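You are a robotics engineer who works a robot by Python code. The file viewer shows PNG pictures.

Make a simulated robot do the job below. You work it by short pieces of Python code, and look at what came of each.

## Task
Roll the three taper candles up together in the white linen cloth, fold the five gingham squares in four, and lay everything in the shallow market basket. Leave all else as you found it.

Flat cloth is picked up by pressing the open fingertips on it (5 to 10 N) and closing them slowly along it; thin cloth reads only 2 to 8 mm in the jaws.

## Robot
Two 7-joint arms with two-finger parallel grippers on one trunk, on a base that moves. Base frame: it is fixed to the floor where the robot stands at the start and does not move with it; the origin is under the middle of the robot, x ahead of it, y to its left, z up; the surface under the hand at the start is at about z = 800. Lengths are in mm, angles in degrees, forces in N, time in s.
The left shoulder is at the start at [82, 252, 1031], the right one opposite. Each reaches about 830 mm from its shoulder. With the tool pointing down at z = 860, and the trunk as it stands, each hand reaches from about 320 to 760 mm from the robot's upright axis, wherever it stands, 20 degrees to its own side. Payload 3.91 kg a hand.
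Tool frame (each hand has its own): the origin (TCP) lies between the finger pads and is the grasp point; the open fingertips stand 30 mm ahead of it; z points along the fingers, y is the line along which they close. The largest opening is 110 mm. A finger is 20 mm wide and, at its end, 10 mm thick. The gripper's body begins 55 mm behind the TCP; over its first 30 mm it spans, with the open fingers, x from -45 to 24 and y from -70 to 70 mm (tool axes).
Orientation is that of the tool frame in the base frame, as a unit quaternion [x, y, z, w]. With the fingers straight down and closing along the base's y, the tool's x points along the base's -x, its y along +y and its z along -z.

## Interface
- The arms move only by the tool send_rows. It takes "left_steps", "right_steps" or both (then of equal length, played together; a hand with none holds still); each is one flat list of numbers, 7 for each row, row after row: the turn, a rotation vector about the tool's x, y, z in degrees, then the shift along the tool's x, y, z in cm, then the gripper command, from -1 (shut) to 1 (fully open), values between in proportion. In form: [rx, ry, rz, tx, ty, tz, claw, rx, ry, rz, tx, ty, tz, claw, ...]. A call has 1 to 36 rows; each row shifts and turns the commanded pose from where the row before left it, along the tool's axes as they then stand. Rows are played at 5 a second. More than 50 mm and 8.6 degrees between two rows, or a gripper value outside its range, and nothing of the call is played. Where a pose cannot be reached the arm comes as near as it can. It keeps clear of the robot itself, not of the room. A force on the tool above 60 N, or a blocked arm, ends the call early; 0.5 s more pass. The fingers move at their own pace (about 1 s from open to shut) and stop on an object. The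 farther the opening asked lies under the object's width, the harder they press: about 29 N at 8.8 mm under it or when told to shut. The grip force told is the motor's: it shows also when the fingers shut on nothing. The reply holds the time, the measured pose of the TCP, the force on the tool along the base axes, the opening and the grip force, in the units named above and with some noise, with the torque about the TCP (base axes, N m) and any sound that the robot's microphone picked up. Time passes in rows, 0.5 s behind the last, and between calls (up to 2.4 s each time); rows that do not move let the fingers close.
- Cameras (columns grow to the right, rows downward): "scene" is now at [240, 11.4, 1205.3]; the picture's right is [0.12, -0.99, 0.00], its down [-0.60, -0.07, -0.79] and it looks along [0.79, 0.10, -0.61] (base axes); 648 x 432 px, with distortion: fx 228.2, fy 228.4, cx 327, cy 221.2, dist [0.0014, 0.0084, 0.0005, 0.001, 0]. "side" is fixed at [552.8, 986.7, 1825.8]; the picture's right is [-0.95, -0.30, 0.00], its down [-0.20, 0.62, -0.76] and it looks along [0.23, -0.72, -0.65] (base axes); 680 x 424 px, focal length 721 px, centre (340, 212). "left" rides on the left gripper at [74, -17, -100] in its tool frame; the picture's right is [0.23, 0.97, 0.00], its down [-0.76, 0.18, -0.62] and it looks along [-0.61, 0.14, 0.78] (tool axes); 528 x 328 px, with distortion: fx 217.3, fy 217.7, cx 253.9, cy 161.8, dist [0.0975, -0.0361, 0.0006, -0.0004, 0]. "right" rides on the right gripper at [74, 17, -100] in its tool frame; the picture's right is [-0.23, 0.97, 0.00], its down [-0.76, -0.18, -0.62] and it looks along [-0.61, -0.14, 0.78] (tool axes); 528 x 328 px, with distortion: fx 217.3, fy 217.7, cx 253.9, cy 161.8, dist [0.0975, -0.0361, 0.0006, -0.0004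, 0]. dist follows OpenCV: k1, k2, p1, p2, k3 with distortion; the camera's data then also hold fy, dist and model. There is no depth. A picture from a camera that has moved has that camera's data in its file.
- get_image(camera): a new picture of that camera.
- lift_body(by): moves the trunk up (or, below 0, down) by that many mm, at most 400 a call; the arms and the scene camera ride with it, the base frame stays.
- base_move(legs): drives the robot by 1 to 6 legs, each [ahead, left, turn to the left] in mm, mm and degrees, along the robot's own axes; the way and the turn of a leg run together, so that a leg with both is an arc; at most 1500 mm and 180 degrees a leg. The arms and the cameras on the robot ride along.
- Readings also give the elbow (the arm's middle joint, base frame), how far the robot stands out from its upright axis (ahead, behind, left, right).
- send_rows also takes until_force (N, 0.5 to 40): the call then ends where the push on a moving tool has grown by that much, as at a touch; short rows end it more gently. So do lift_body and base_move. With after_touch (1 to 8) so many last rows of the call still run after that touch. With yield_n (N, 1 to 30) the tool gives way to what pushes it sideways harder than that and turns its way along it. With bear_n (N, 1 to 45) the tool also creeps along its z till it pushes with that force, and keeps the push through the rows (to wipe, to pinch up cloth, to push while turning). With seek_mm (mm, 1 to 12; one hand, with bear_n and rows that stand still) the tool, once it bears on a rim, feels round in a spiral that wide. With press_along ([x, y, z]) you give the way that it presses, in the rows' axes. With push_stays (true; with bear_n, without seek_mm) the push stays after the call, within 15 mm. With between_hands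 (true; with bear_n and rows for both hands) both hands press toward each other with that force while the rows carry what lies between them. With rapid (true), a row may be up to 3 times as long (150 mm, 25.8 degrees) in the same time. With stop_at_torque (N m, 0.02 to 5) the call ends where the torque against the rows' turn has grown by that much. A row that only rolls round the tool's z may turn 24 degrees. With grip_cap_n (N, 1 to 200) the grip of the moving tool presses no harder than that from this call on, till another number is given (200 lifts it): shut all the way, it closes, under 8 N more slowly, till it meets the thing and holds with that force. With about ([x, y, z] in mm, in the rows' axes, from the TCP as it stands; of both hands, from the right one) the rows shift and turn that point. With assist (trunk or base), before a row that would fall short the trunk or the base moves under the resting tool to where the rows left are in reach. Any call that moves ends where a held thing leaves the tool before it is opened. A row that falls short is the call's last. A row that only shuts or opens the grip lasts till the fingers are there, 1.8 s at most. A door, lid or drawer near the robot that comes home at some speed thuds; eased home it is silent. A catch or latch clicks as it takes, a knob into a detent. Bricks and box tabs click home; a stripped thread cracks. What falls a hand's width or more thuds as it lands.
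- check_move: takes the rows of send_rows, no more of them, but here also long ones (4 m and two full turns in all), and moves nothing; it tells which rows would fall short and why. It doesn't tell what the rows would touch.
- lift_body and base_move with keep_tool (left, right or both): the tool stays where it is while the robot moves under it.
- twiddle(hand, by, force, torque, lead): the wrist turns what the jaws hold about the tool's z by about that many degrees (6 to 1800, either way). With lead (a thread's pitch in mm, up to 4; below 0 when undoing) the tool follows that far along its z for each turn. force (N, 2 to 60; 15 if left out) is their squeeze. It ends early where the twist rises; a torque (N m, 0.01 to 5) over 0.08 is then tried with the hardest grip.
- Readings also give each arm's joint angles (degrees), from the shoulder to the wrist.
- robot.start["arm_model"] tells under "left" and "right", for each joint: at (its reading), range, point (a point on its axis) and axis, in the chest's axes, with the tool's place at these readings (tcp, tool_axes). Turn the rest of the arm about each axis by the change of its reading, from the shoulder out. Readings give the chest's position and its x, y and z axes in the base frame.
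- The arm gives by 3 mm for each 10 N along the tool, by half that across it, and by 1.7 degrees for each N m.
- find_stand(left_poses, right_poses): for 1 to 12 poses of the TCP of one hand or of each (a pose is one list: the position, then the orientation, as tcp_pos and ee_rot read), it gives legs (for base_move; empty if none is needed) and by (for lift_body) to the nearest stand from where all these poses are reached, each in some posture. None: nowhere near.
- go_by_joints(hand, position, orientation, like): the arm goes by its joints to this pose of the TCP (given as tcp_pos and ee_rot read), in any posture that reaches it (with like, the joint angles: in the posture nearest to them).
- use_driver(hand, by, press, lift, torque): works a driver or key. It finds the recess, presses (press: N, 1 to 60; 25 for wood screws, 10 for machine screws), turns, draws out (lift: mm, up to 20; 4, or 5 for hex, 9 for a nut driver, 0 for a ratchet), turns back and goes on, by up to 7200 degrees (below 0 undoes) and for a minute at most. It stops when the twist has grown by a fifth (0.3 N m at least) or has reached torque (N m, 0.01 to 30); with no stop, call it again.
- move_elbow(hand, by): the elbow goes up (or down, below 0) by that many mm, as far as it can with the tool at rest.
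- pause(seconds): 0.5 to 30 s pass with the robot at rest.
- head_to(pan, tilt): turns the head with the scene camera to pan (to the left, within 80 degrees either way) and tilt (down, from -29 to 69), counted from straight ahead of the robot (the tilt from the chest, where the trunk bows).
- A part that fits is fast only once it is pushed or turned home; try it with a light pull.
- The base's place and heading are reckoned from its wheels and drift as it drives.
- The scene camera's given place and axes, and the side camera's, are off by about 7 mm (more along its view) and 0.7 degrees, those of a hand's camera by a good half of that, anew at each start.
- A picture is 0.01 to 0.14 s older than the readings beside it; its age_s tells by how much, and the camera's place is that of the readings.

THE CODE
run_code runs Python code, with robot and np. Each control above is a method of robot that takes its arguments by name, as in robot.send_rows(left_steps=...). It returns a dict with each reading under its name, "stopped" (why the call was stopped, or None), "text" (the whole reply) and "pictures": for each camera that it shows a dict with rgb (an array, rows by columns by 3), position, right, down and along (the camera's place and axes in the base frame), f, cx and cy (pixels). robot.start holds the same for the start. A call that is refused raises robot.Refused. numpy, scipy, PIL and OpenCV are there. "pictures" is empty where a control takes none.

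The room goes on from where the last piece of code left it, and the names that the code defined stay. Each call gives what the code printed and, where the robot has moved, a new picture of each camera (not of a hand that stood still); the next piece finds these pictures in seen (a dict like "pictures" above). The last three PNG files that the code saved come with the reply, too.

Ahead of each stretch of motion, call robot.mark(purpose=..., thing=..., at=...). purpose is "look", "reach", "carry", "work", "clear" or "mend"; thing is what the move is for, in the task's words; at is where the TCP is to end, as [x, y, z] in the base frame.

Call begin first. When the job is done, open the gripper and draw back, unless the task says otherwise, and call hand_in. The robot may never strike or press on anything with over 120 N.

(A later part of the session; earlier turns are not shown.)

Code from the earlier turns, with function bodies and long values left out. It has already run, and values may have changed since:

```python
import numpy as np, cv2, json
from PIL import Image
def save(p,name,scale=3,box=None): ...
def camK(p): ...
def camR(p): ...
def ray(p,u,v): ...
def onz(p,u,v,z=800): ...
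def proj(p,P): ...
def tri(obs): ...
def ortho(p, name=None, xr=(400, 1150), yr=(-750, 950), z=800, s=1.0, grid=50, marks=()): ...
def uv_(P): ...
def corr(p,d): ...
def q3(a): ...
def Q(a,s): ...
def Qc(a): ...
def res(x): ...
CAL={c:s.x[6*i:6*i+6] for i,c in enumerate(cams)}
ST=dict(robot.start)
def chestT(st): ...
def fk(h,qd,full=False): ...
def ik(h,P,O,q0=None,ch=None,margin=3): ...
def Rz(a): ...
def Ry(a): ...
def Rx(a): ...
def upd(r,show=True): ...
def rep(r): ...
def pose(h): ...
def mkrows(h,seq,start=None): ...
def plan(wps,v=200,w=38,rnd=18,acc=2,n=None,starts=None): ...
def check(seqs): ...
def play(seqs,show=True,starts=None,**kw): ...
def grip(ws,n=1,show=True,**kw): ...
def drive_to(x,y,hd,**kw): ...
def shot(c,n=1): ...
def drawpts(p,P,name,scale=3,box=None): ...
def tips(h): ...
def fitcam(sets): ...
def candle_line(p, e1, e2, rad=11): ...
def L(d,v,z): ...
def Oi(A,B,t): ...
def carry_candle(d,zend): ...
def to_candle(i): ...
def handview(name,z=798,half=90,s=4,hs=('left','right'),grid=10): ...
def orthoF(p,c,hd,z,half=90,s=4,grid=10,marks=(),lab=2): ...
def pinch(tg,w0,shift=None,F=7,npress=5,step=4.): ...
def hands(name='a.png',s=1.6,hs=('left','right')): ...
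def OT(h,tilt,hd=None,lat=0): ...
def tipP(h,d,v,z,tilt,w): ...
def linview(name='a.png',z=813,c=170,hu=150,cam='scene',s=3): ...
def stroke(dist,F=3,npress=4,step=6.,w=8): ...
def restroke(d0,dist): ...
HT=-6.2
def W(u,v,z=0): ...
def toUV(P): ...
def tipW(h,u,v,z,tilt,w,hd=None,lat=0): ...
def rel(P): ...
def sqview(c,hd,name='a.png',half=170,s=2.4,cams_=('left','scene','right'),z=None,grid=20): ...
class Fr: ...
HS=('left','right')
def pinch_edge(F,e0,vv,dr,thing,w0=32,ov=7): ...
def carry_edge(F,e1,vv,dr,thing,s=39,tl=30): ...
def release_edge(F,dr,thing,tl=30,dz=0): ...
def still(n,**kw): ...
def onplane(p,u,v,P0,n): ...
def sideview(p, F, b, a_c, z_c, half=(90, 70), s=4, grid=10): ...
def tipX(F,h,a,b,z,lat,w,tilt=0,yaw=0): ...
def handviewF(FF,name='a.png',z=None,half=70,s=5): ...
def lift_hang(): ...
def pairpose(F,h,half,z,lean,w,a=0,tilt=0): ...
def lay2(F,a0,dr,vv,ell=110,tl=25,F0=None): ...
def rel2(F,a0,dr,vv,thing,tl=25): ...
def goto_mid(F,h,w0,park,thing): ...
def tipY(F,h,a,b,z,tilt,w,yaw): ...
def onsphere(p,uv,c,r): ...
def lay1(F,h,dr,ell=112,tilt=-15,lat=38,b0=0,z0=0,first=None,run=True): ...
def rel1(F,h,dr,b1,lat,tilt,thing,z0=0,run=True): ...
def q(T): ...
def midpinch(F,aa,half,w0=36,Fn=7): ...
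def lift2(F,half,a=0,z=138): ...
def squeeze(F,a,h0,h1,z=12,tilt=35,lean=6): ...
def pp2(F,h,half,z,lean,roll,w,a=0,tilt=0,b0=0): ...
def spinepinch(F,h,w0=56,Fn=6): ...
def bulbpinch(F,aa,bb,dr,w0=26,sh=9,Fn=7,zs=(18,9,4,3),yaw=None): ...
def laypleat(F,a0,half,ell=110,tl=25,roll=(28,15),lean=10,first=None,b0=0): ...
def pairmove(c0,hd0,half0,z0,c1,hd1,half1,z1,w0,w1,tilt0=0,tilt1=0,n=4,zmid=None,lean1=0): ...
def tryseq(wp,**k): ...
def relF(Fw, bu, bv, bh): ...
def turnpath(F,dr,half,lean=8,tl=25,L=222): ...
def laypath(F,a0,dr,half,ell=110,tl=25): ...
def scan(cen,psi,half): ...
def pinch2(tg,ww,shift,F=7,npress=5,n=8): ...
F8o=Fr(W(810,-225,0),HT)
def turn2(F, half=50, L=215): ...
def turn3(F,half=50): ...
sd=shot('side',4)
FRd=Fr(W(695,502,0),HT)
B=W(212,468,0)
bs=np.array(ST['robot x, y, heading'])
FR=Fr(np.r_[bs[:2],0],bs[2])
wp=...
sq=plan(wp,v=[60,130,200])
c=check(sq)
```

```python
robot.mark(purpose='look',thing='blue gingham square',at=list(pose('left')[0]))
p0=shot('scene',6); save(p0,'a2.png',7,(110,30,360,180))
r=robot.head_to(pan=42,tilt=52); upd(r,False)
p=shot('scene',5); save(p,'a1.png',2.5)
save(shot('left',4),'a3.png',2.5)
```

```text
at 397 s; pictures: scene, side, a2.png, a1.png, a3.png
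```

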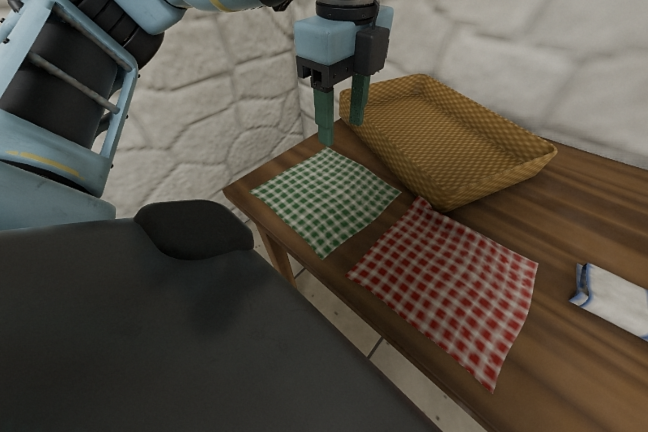

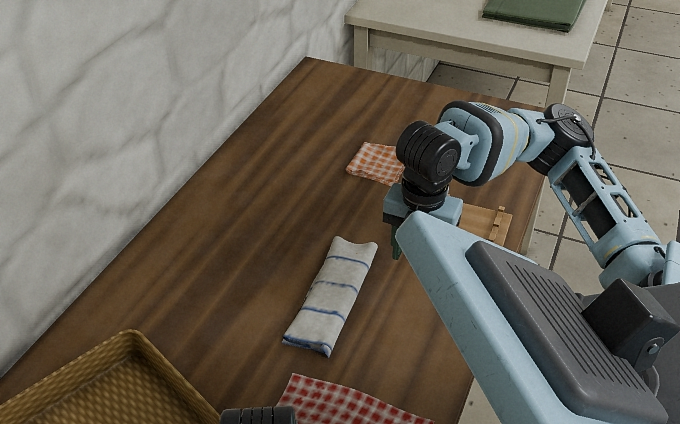

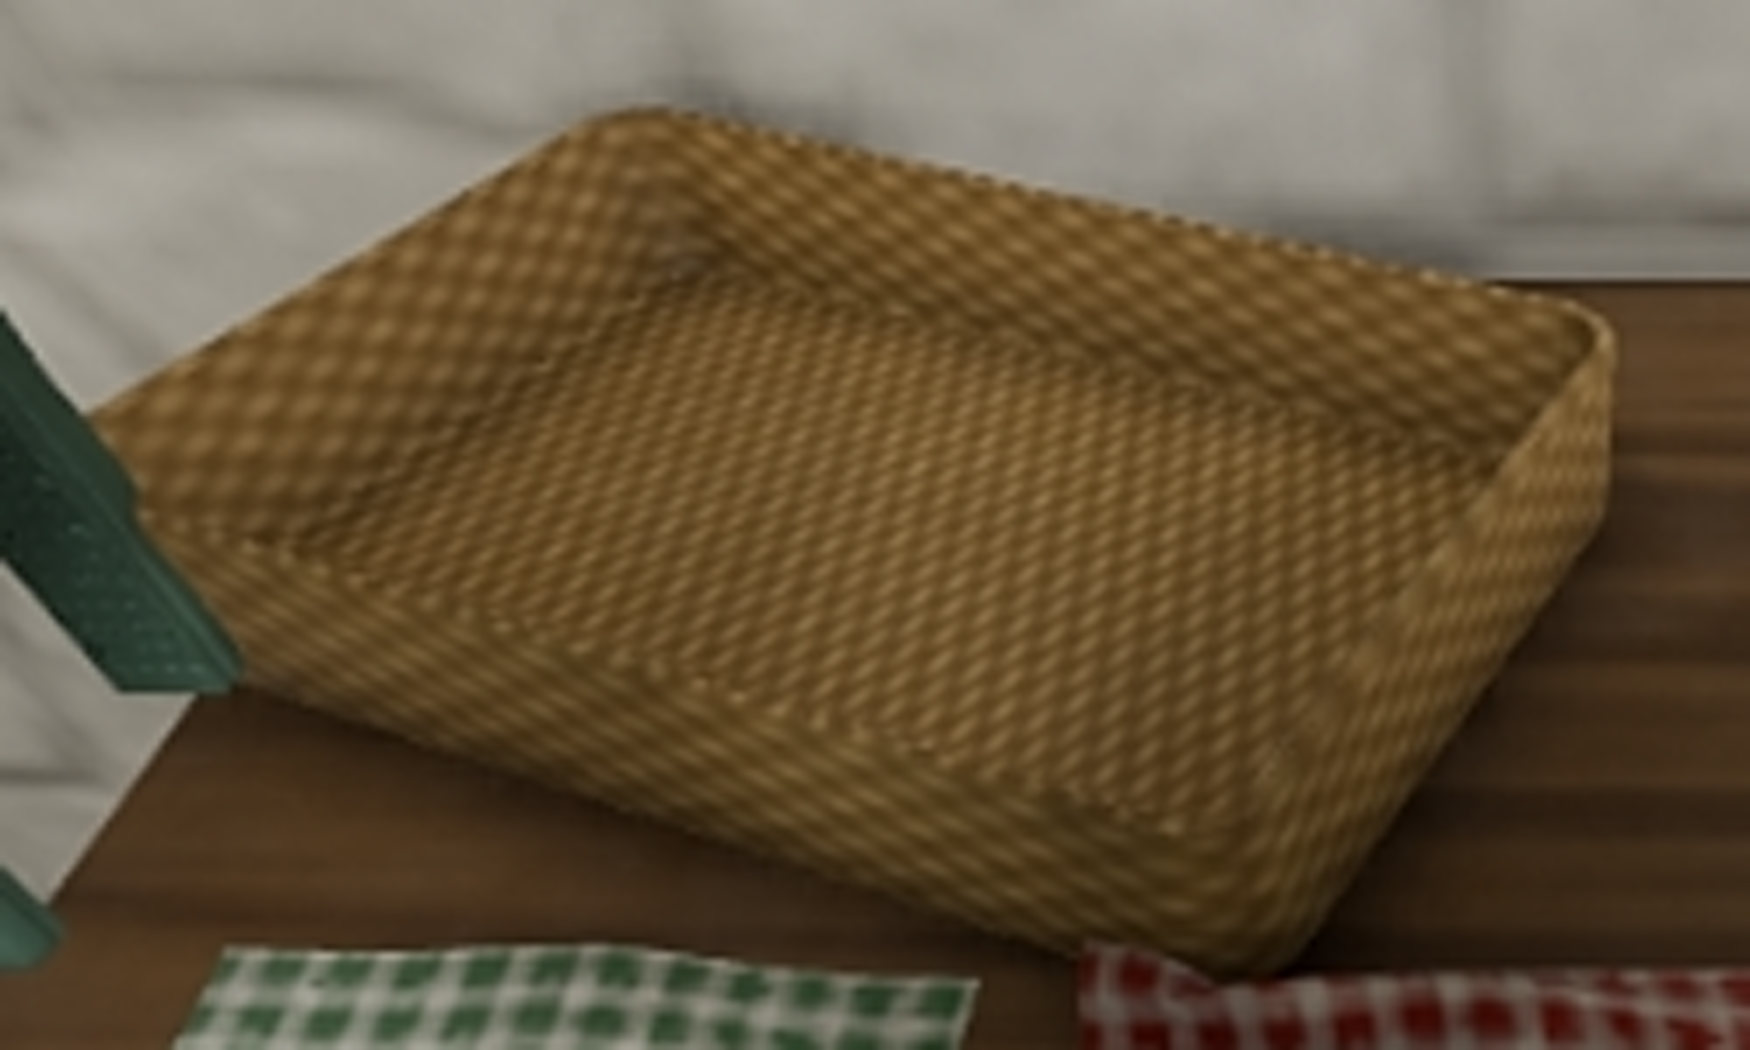

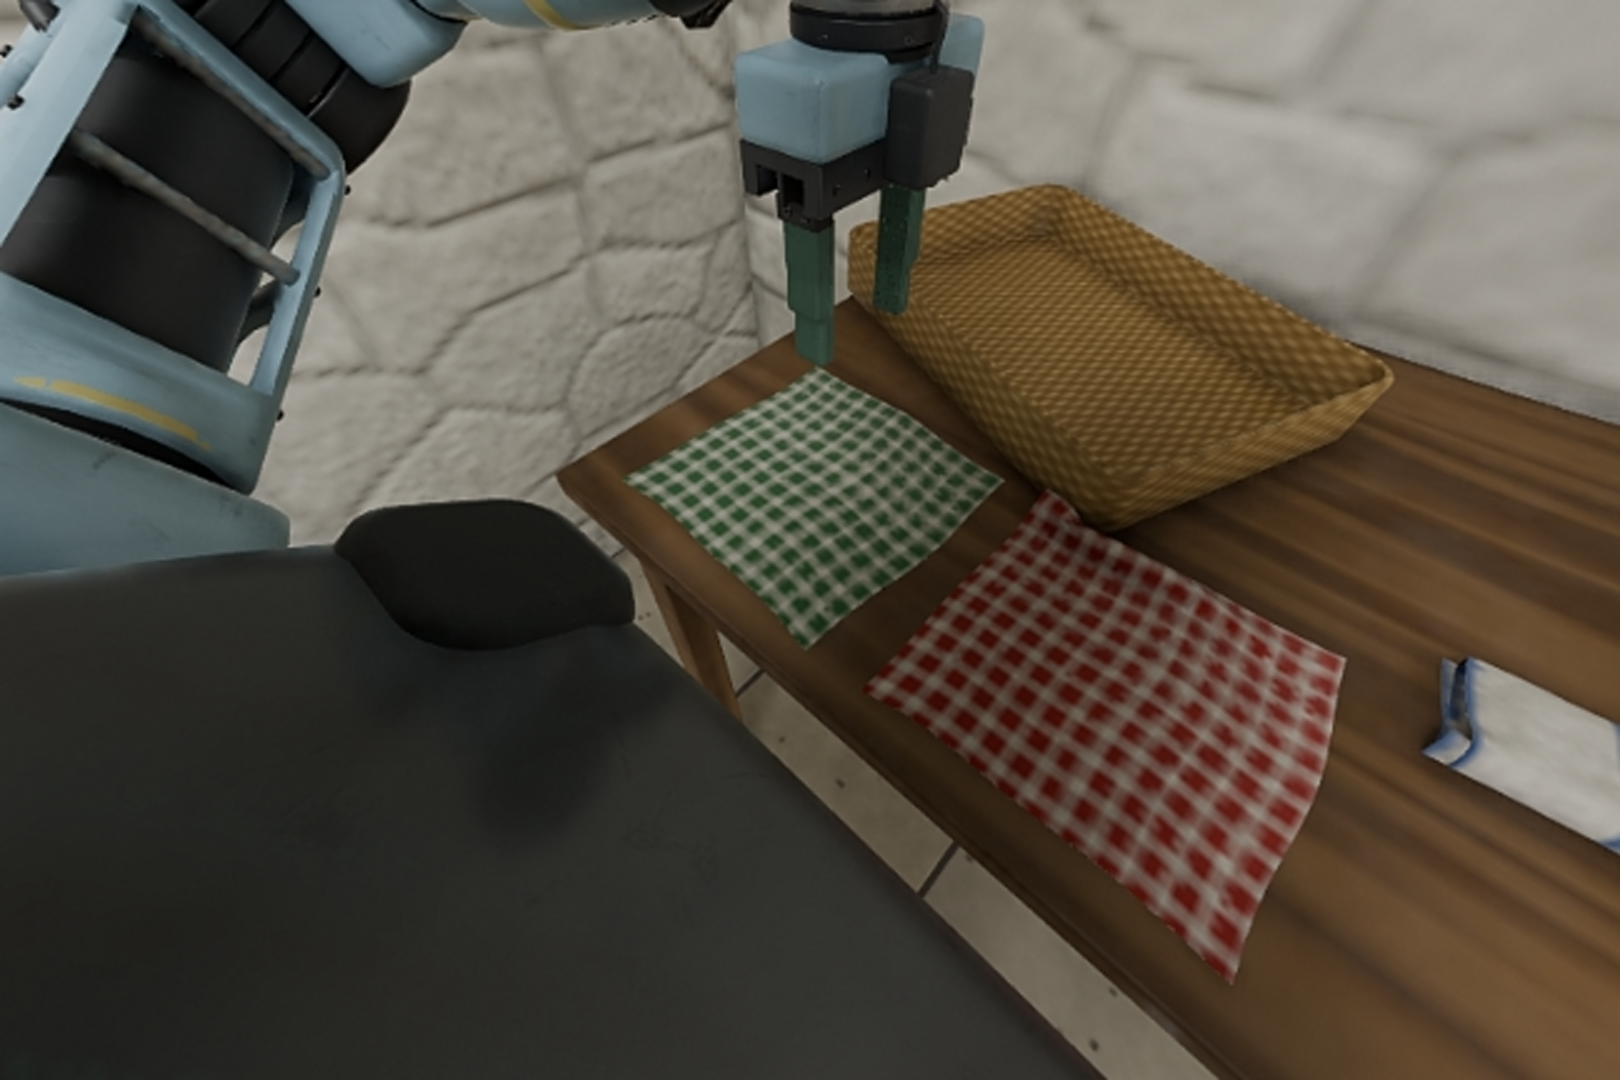

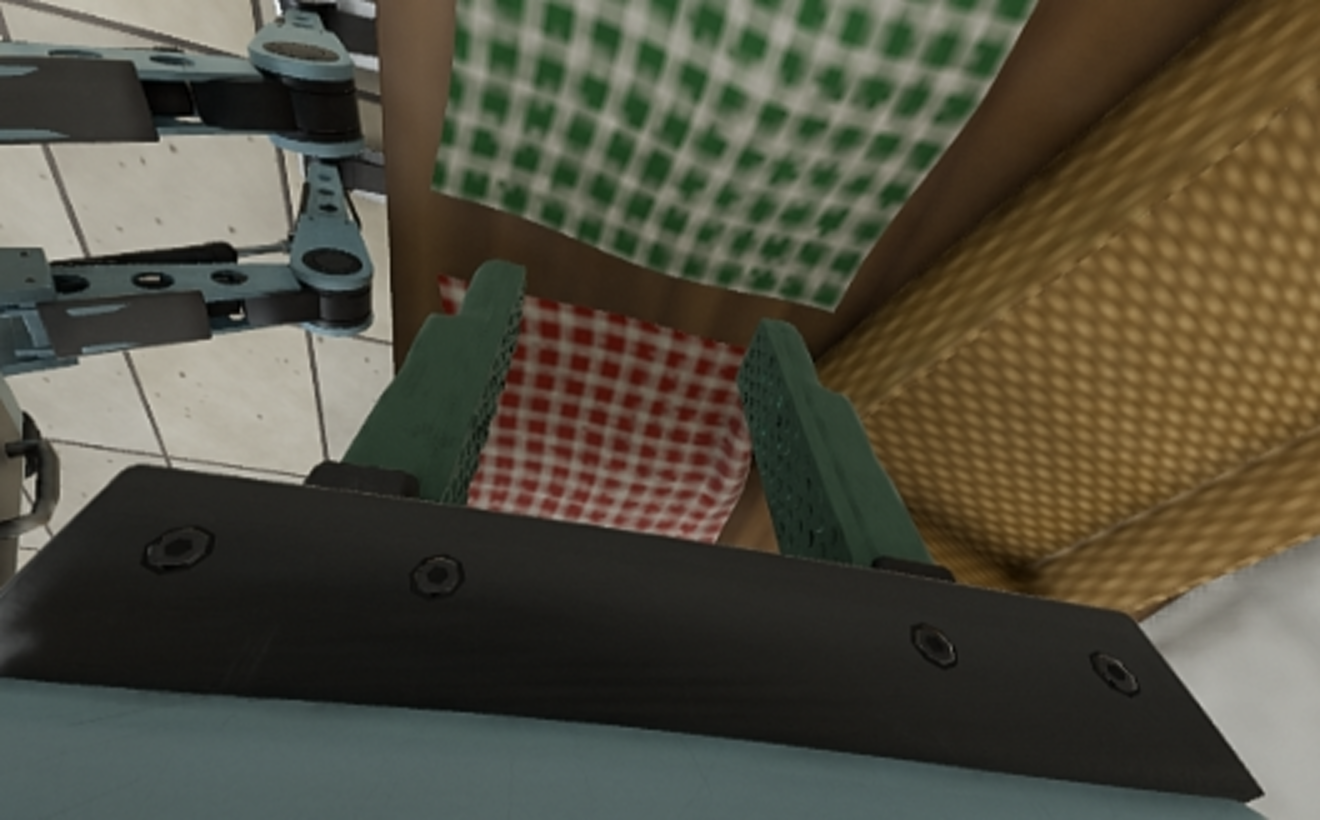

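```python
print([k for k in ST if k not in ('pictures','arm_model')])
p=shot('scene',6)
Image.fromarray(np.hstack([orthoF(p0,W(1050,760,0),HT,877,(280,300),1.6,20,lab=5),orthoF(p,W(1050,760,0),HT,877,(280,300),1.6,20,lab=5)])).save('a1.png')
st=robot.start['pictures']
s0=corr(dict(st['side']),CAL['side']); c0=corr(dict(st['scene']),CAL['scene'])
Image.fromarray(np.hstack([orthoF(c0,W(1110,190,0),HT,877,(280,300),1.6,20,lab=5),orthoF(s0,W(1110,190,0),HT,877,(280,300),1.6,20,lab=5)])).save('a2.png')
save(st['scene'],'a3.png',2.5)
```

```text
['stopped', 'text', 'time', 'left_tcp_pos', 'left_ee_rot', 'left_wrist_force', 'left_ft_torque', 'left_gripper_width', 'left_finger_force', 'left_joint angles', 'left_elbow', 'right_tcp_pos', 'right_ee_rot', 'right_wrist_force', 'right_ft_torque', 'right_gripper_width', 'right_finger_force', 'right_joint angles', 'right_elbow', 'trunk travel left (down, up)', 'robot x, y, heading', 'stands out', 'chest position', 'chest axes', 'head pan, tilt', "right joints allow a turn about the tool's z of", 'left_mean force', 'right_mean force', 'stopped in row 6 (right hand)', 'stopped in row 4 (right hand)', "left joints allow a turn about the tool's z of", 'stopped in row 5 (right hand)']
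at 397 s; pictures: a1.png, a2.png, a3.png
```

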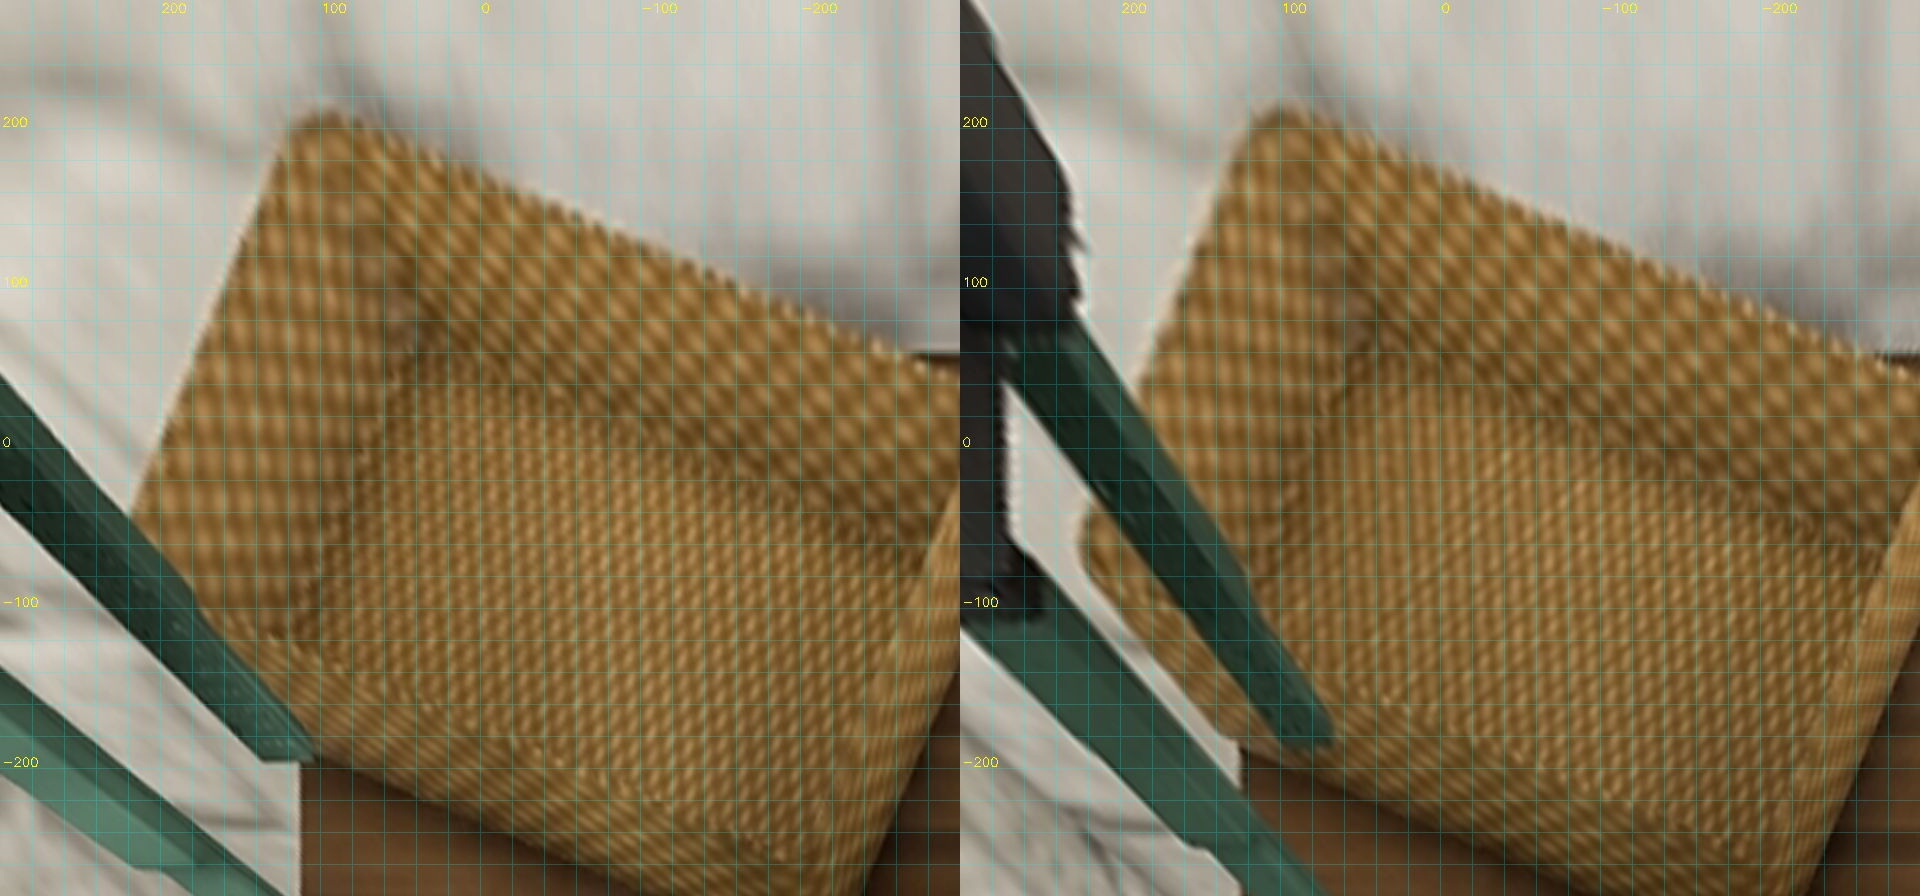

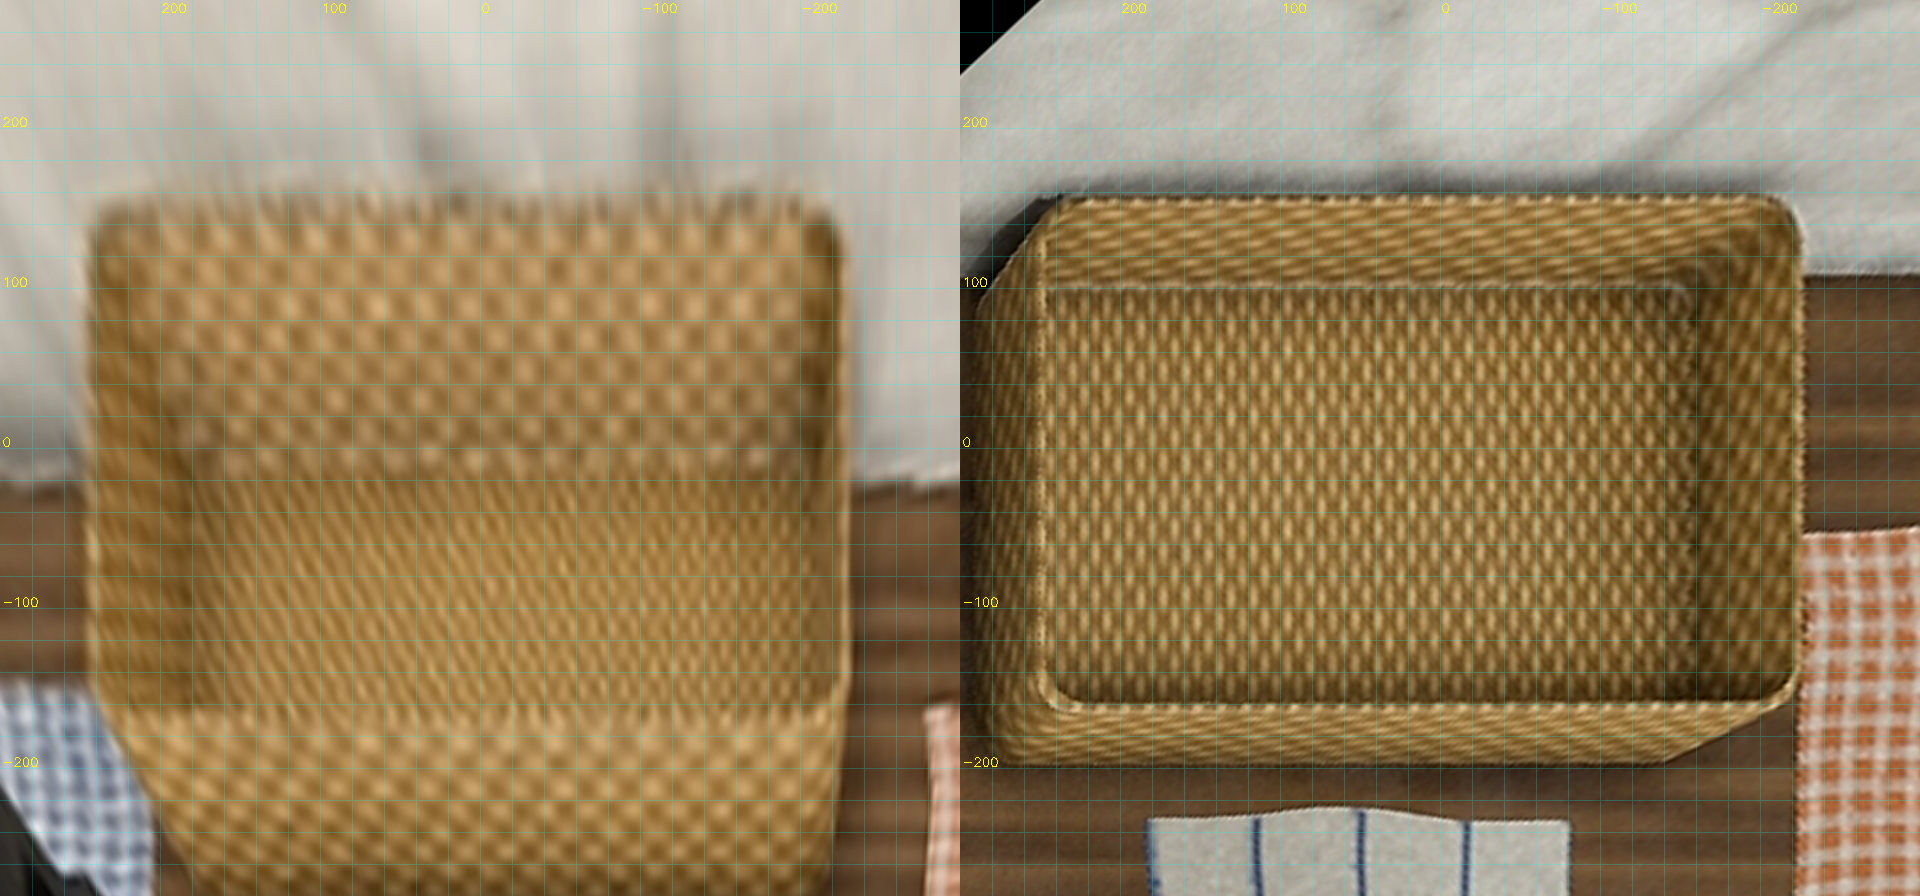

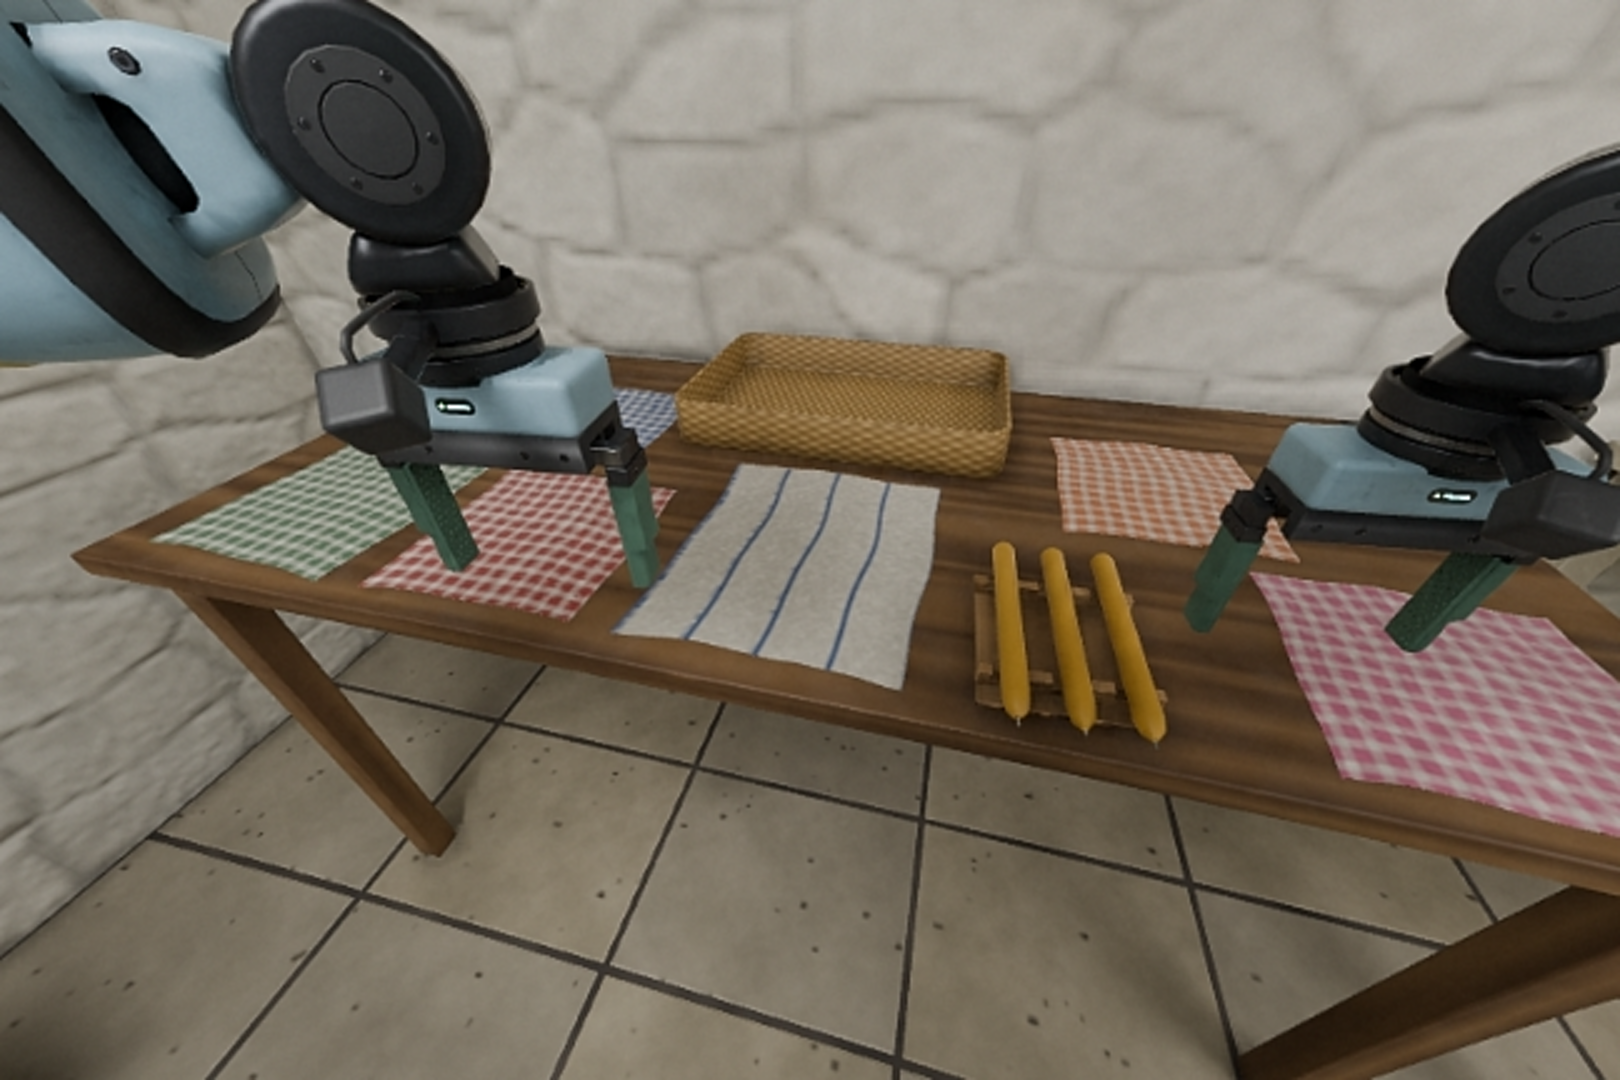

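```python
FT=Fr(W(0,0,0),HT)
T=tipX(FT,'left',800,1060,170,0,100,tilt=22,yaw=0)
robot.mark(purpose='look',thing='blue gingham square',at=list(T[0]))
sq=plan({'left':[tipX(FT,'left',730,900,185,0,80,tilt=8,yaw=-45),T]},v=200,w=40); c=check(sq); print(c)
if 'every row' in c:
    play(sq)
    pl=shot('left',4); save(pl,'a1.png',3)
```

```text
every row is in reach
t=400.0 stop=None
  l [899.4, 968.9, 1003.8] w=98.9 gf=0.0 F=[-0.5, -0.5, -0.5] T=[0.06, -0.1, 0.02]
  r [680.7, 148.7, 1018.0] w=58.4 gf=0.0 F=[-0.2, 0.2, 0.2] T=[-0.02, -0.04, -0.01]
  left joints allow a turn about the tool's z of: [170.0, -170.0]
at 400 s; pictures: scene, left, side, a1.png
```

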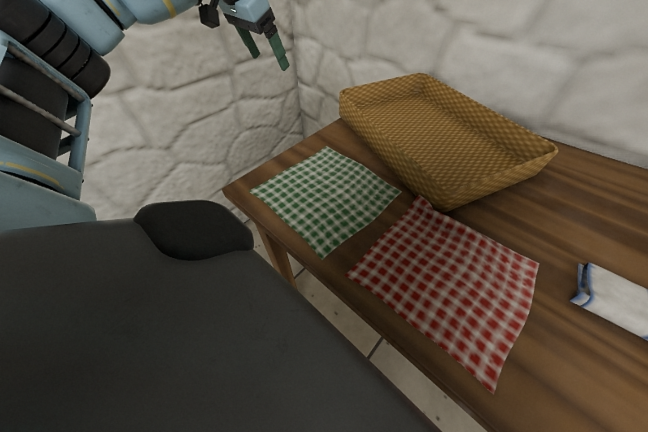

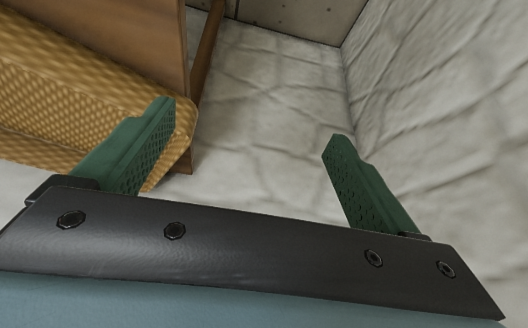

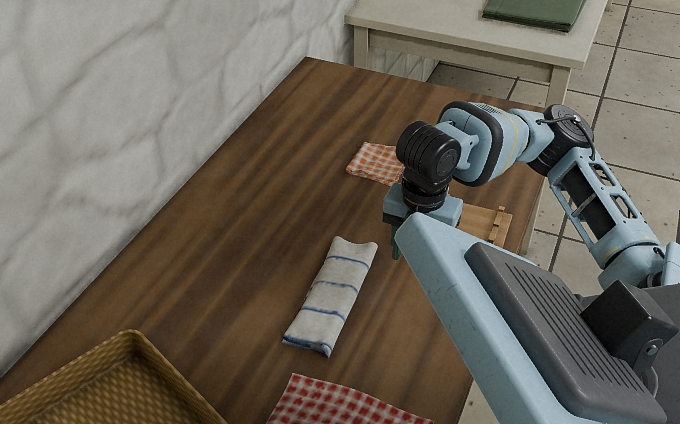

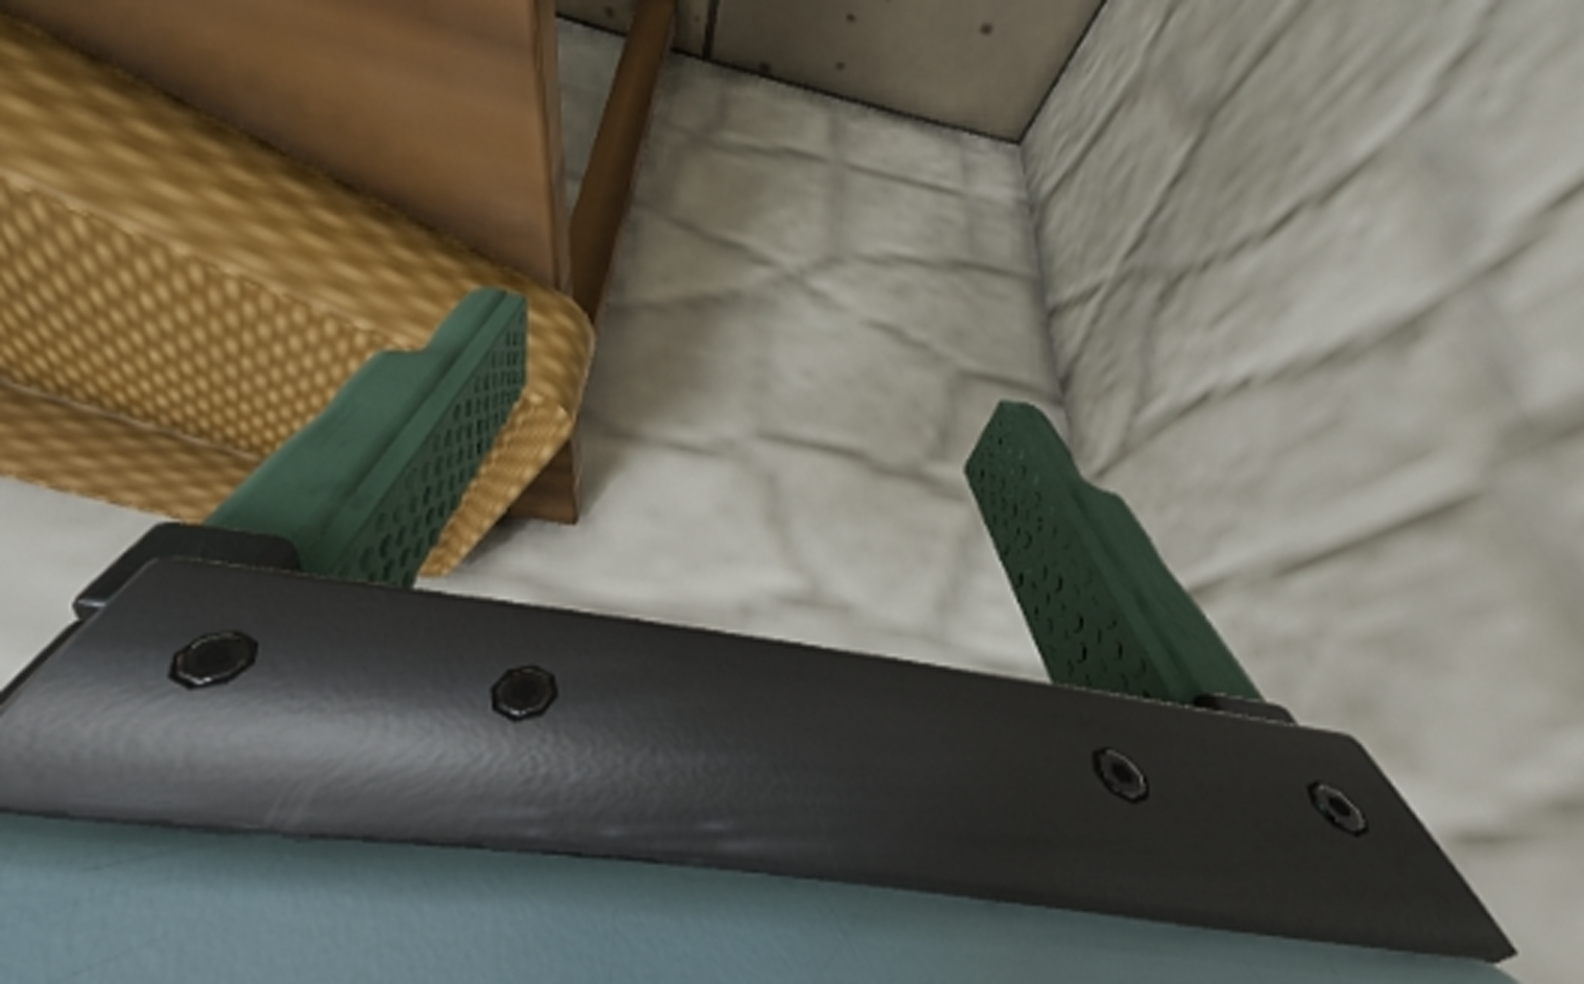

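```python
T=tipX(FT,'left',740,1030,180,0,90,tilt=-4,yaw=-10)
sq=plan({'left':[T]},v=150,w=40); c=check(sq); print(c)
if 'every row' in c:
    play(sq,show=False)
    pl=shot('left',4); save(pl,'a1.png',3)
    for uv in [(264,2),(400,2),(300,60),(330,100)]: print(uv,np.round(toUV(onz(pl,*uv,0))))
```

```text
every row is in reach
(264, 2) [ 664. 1084.]
(400, 2) [ 642. 1630.]
(300, 60) [ 863. 1269.]
(330, 100) [1042. 1458.]
at 401 s; pictures: scene, left, side, a1.png
```

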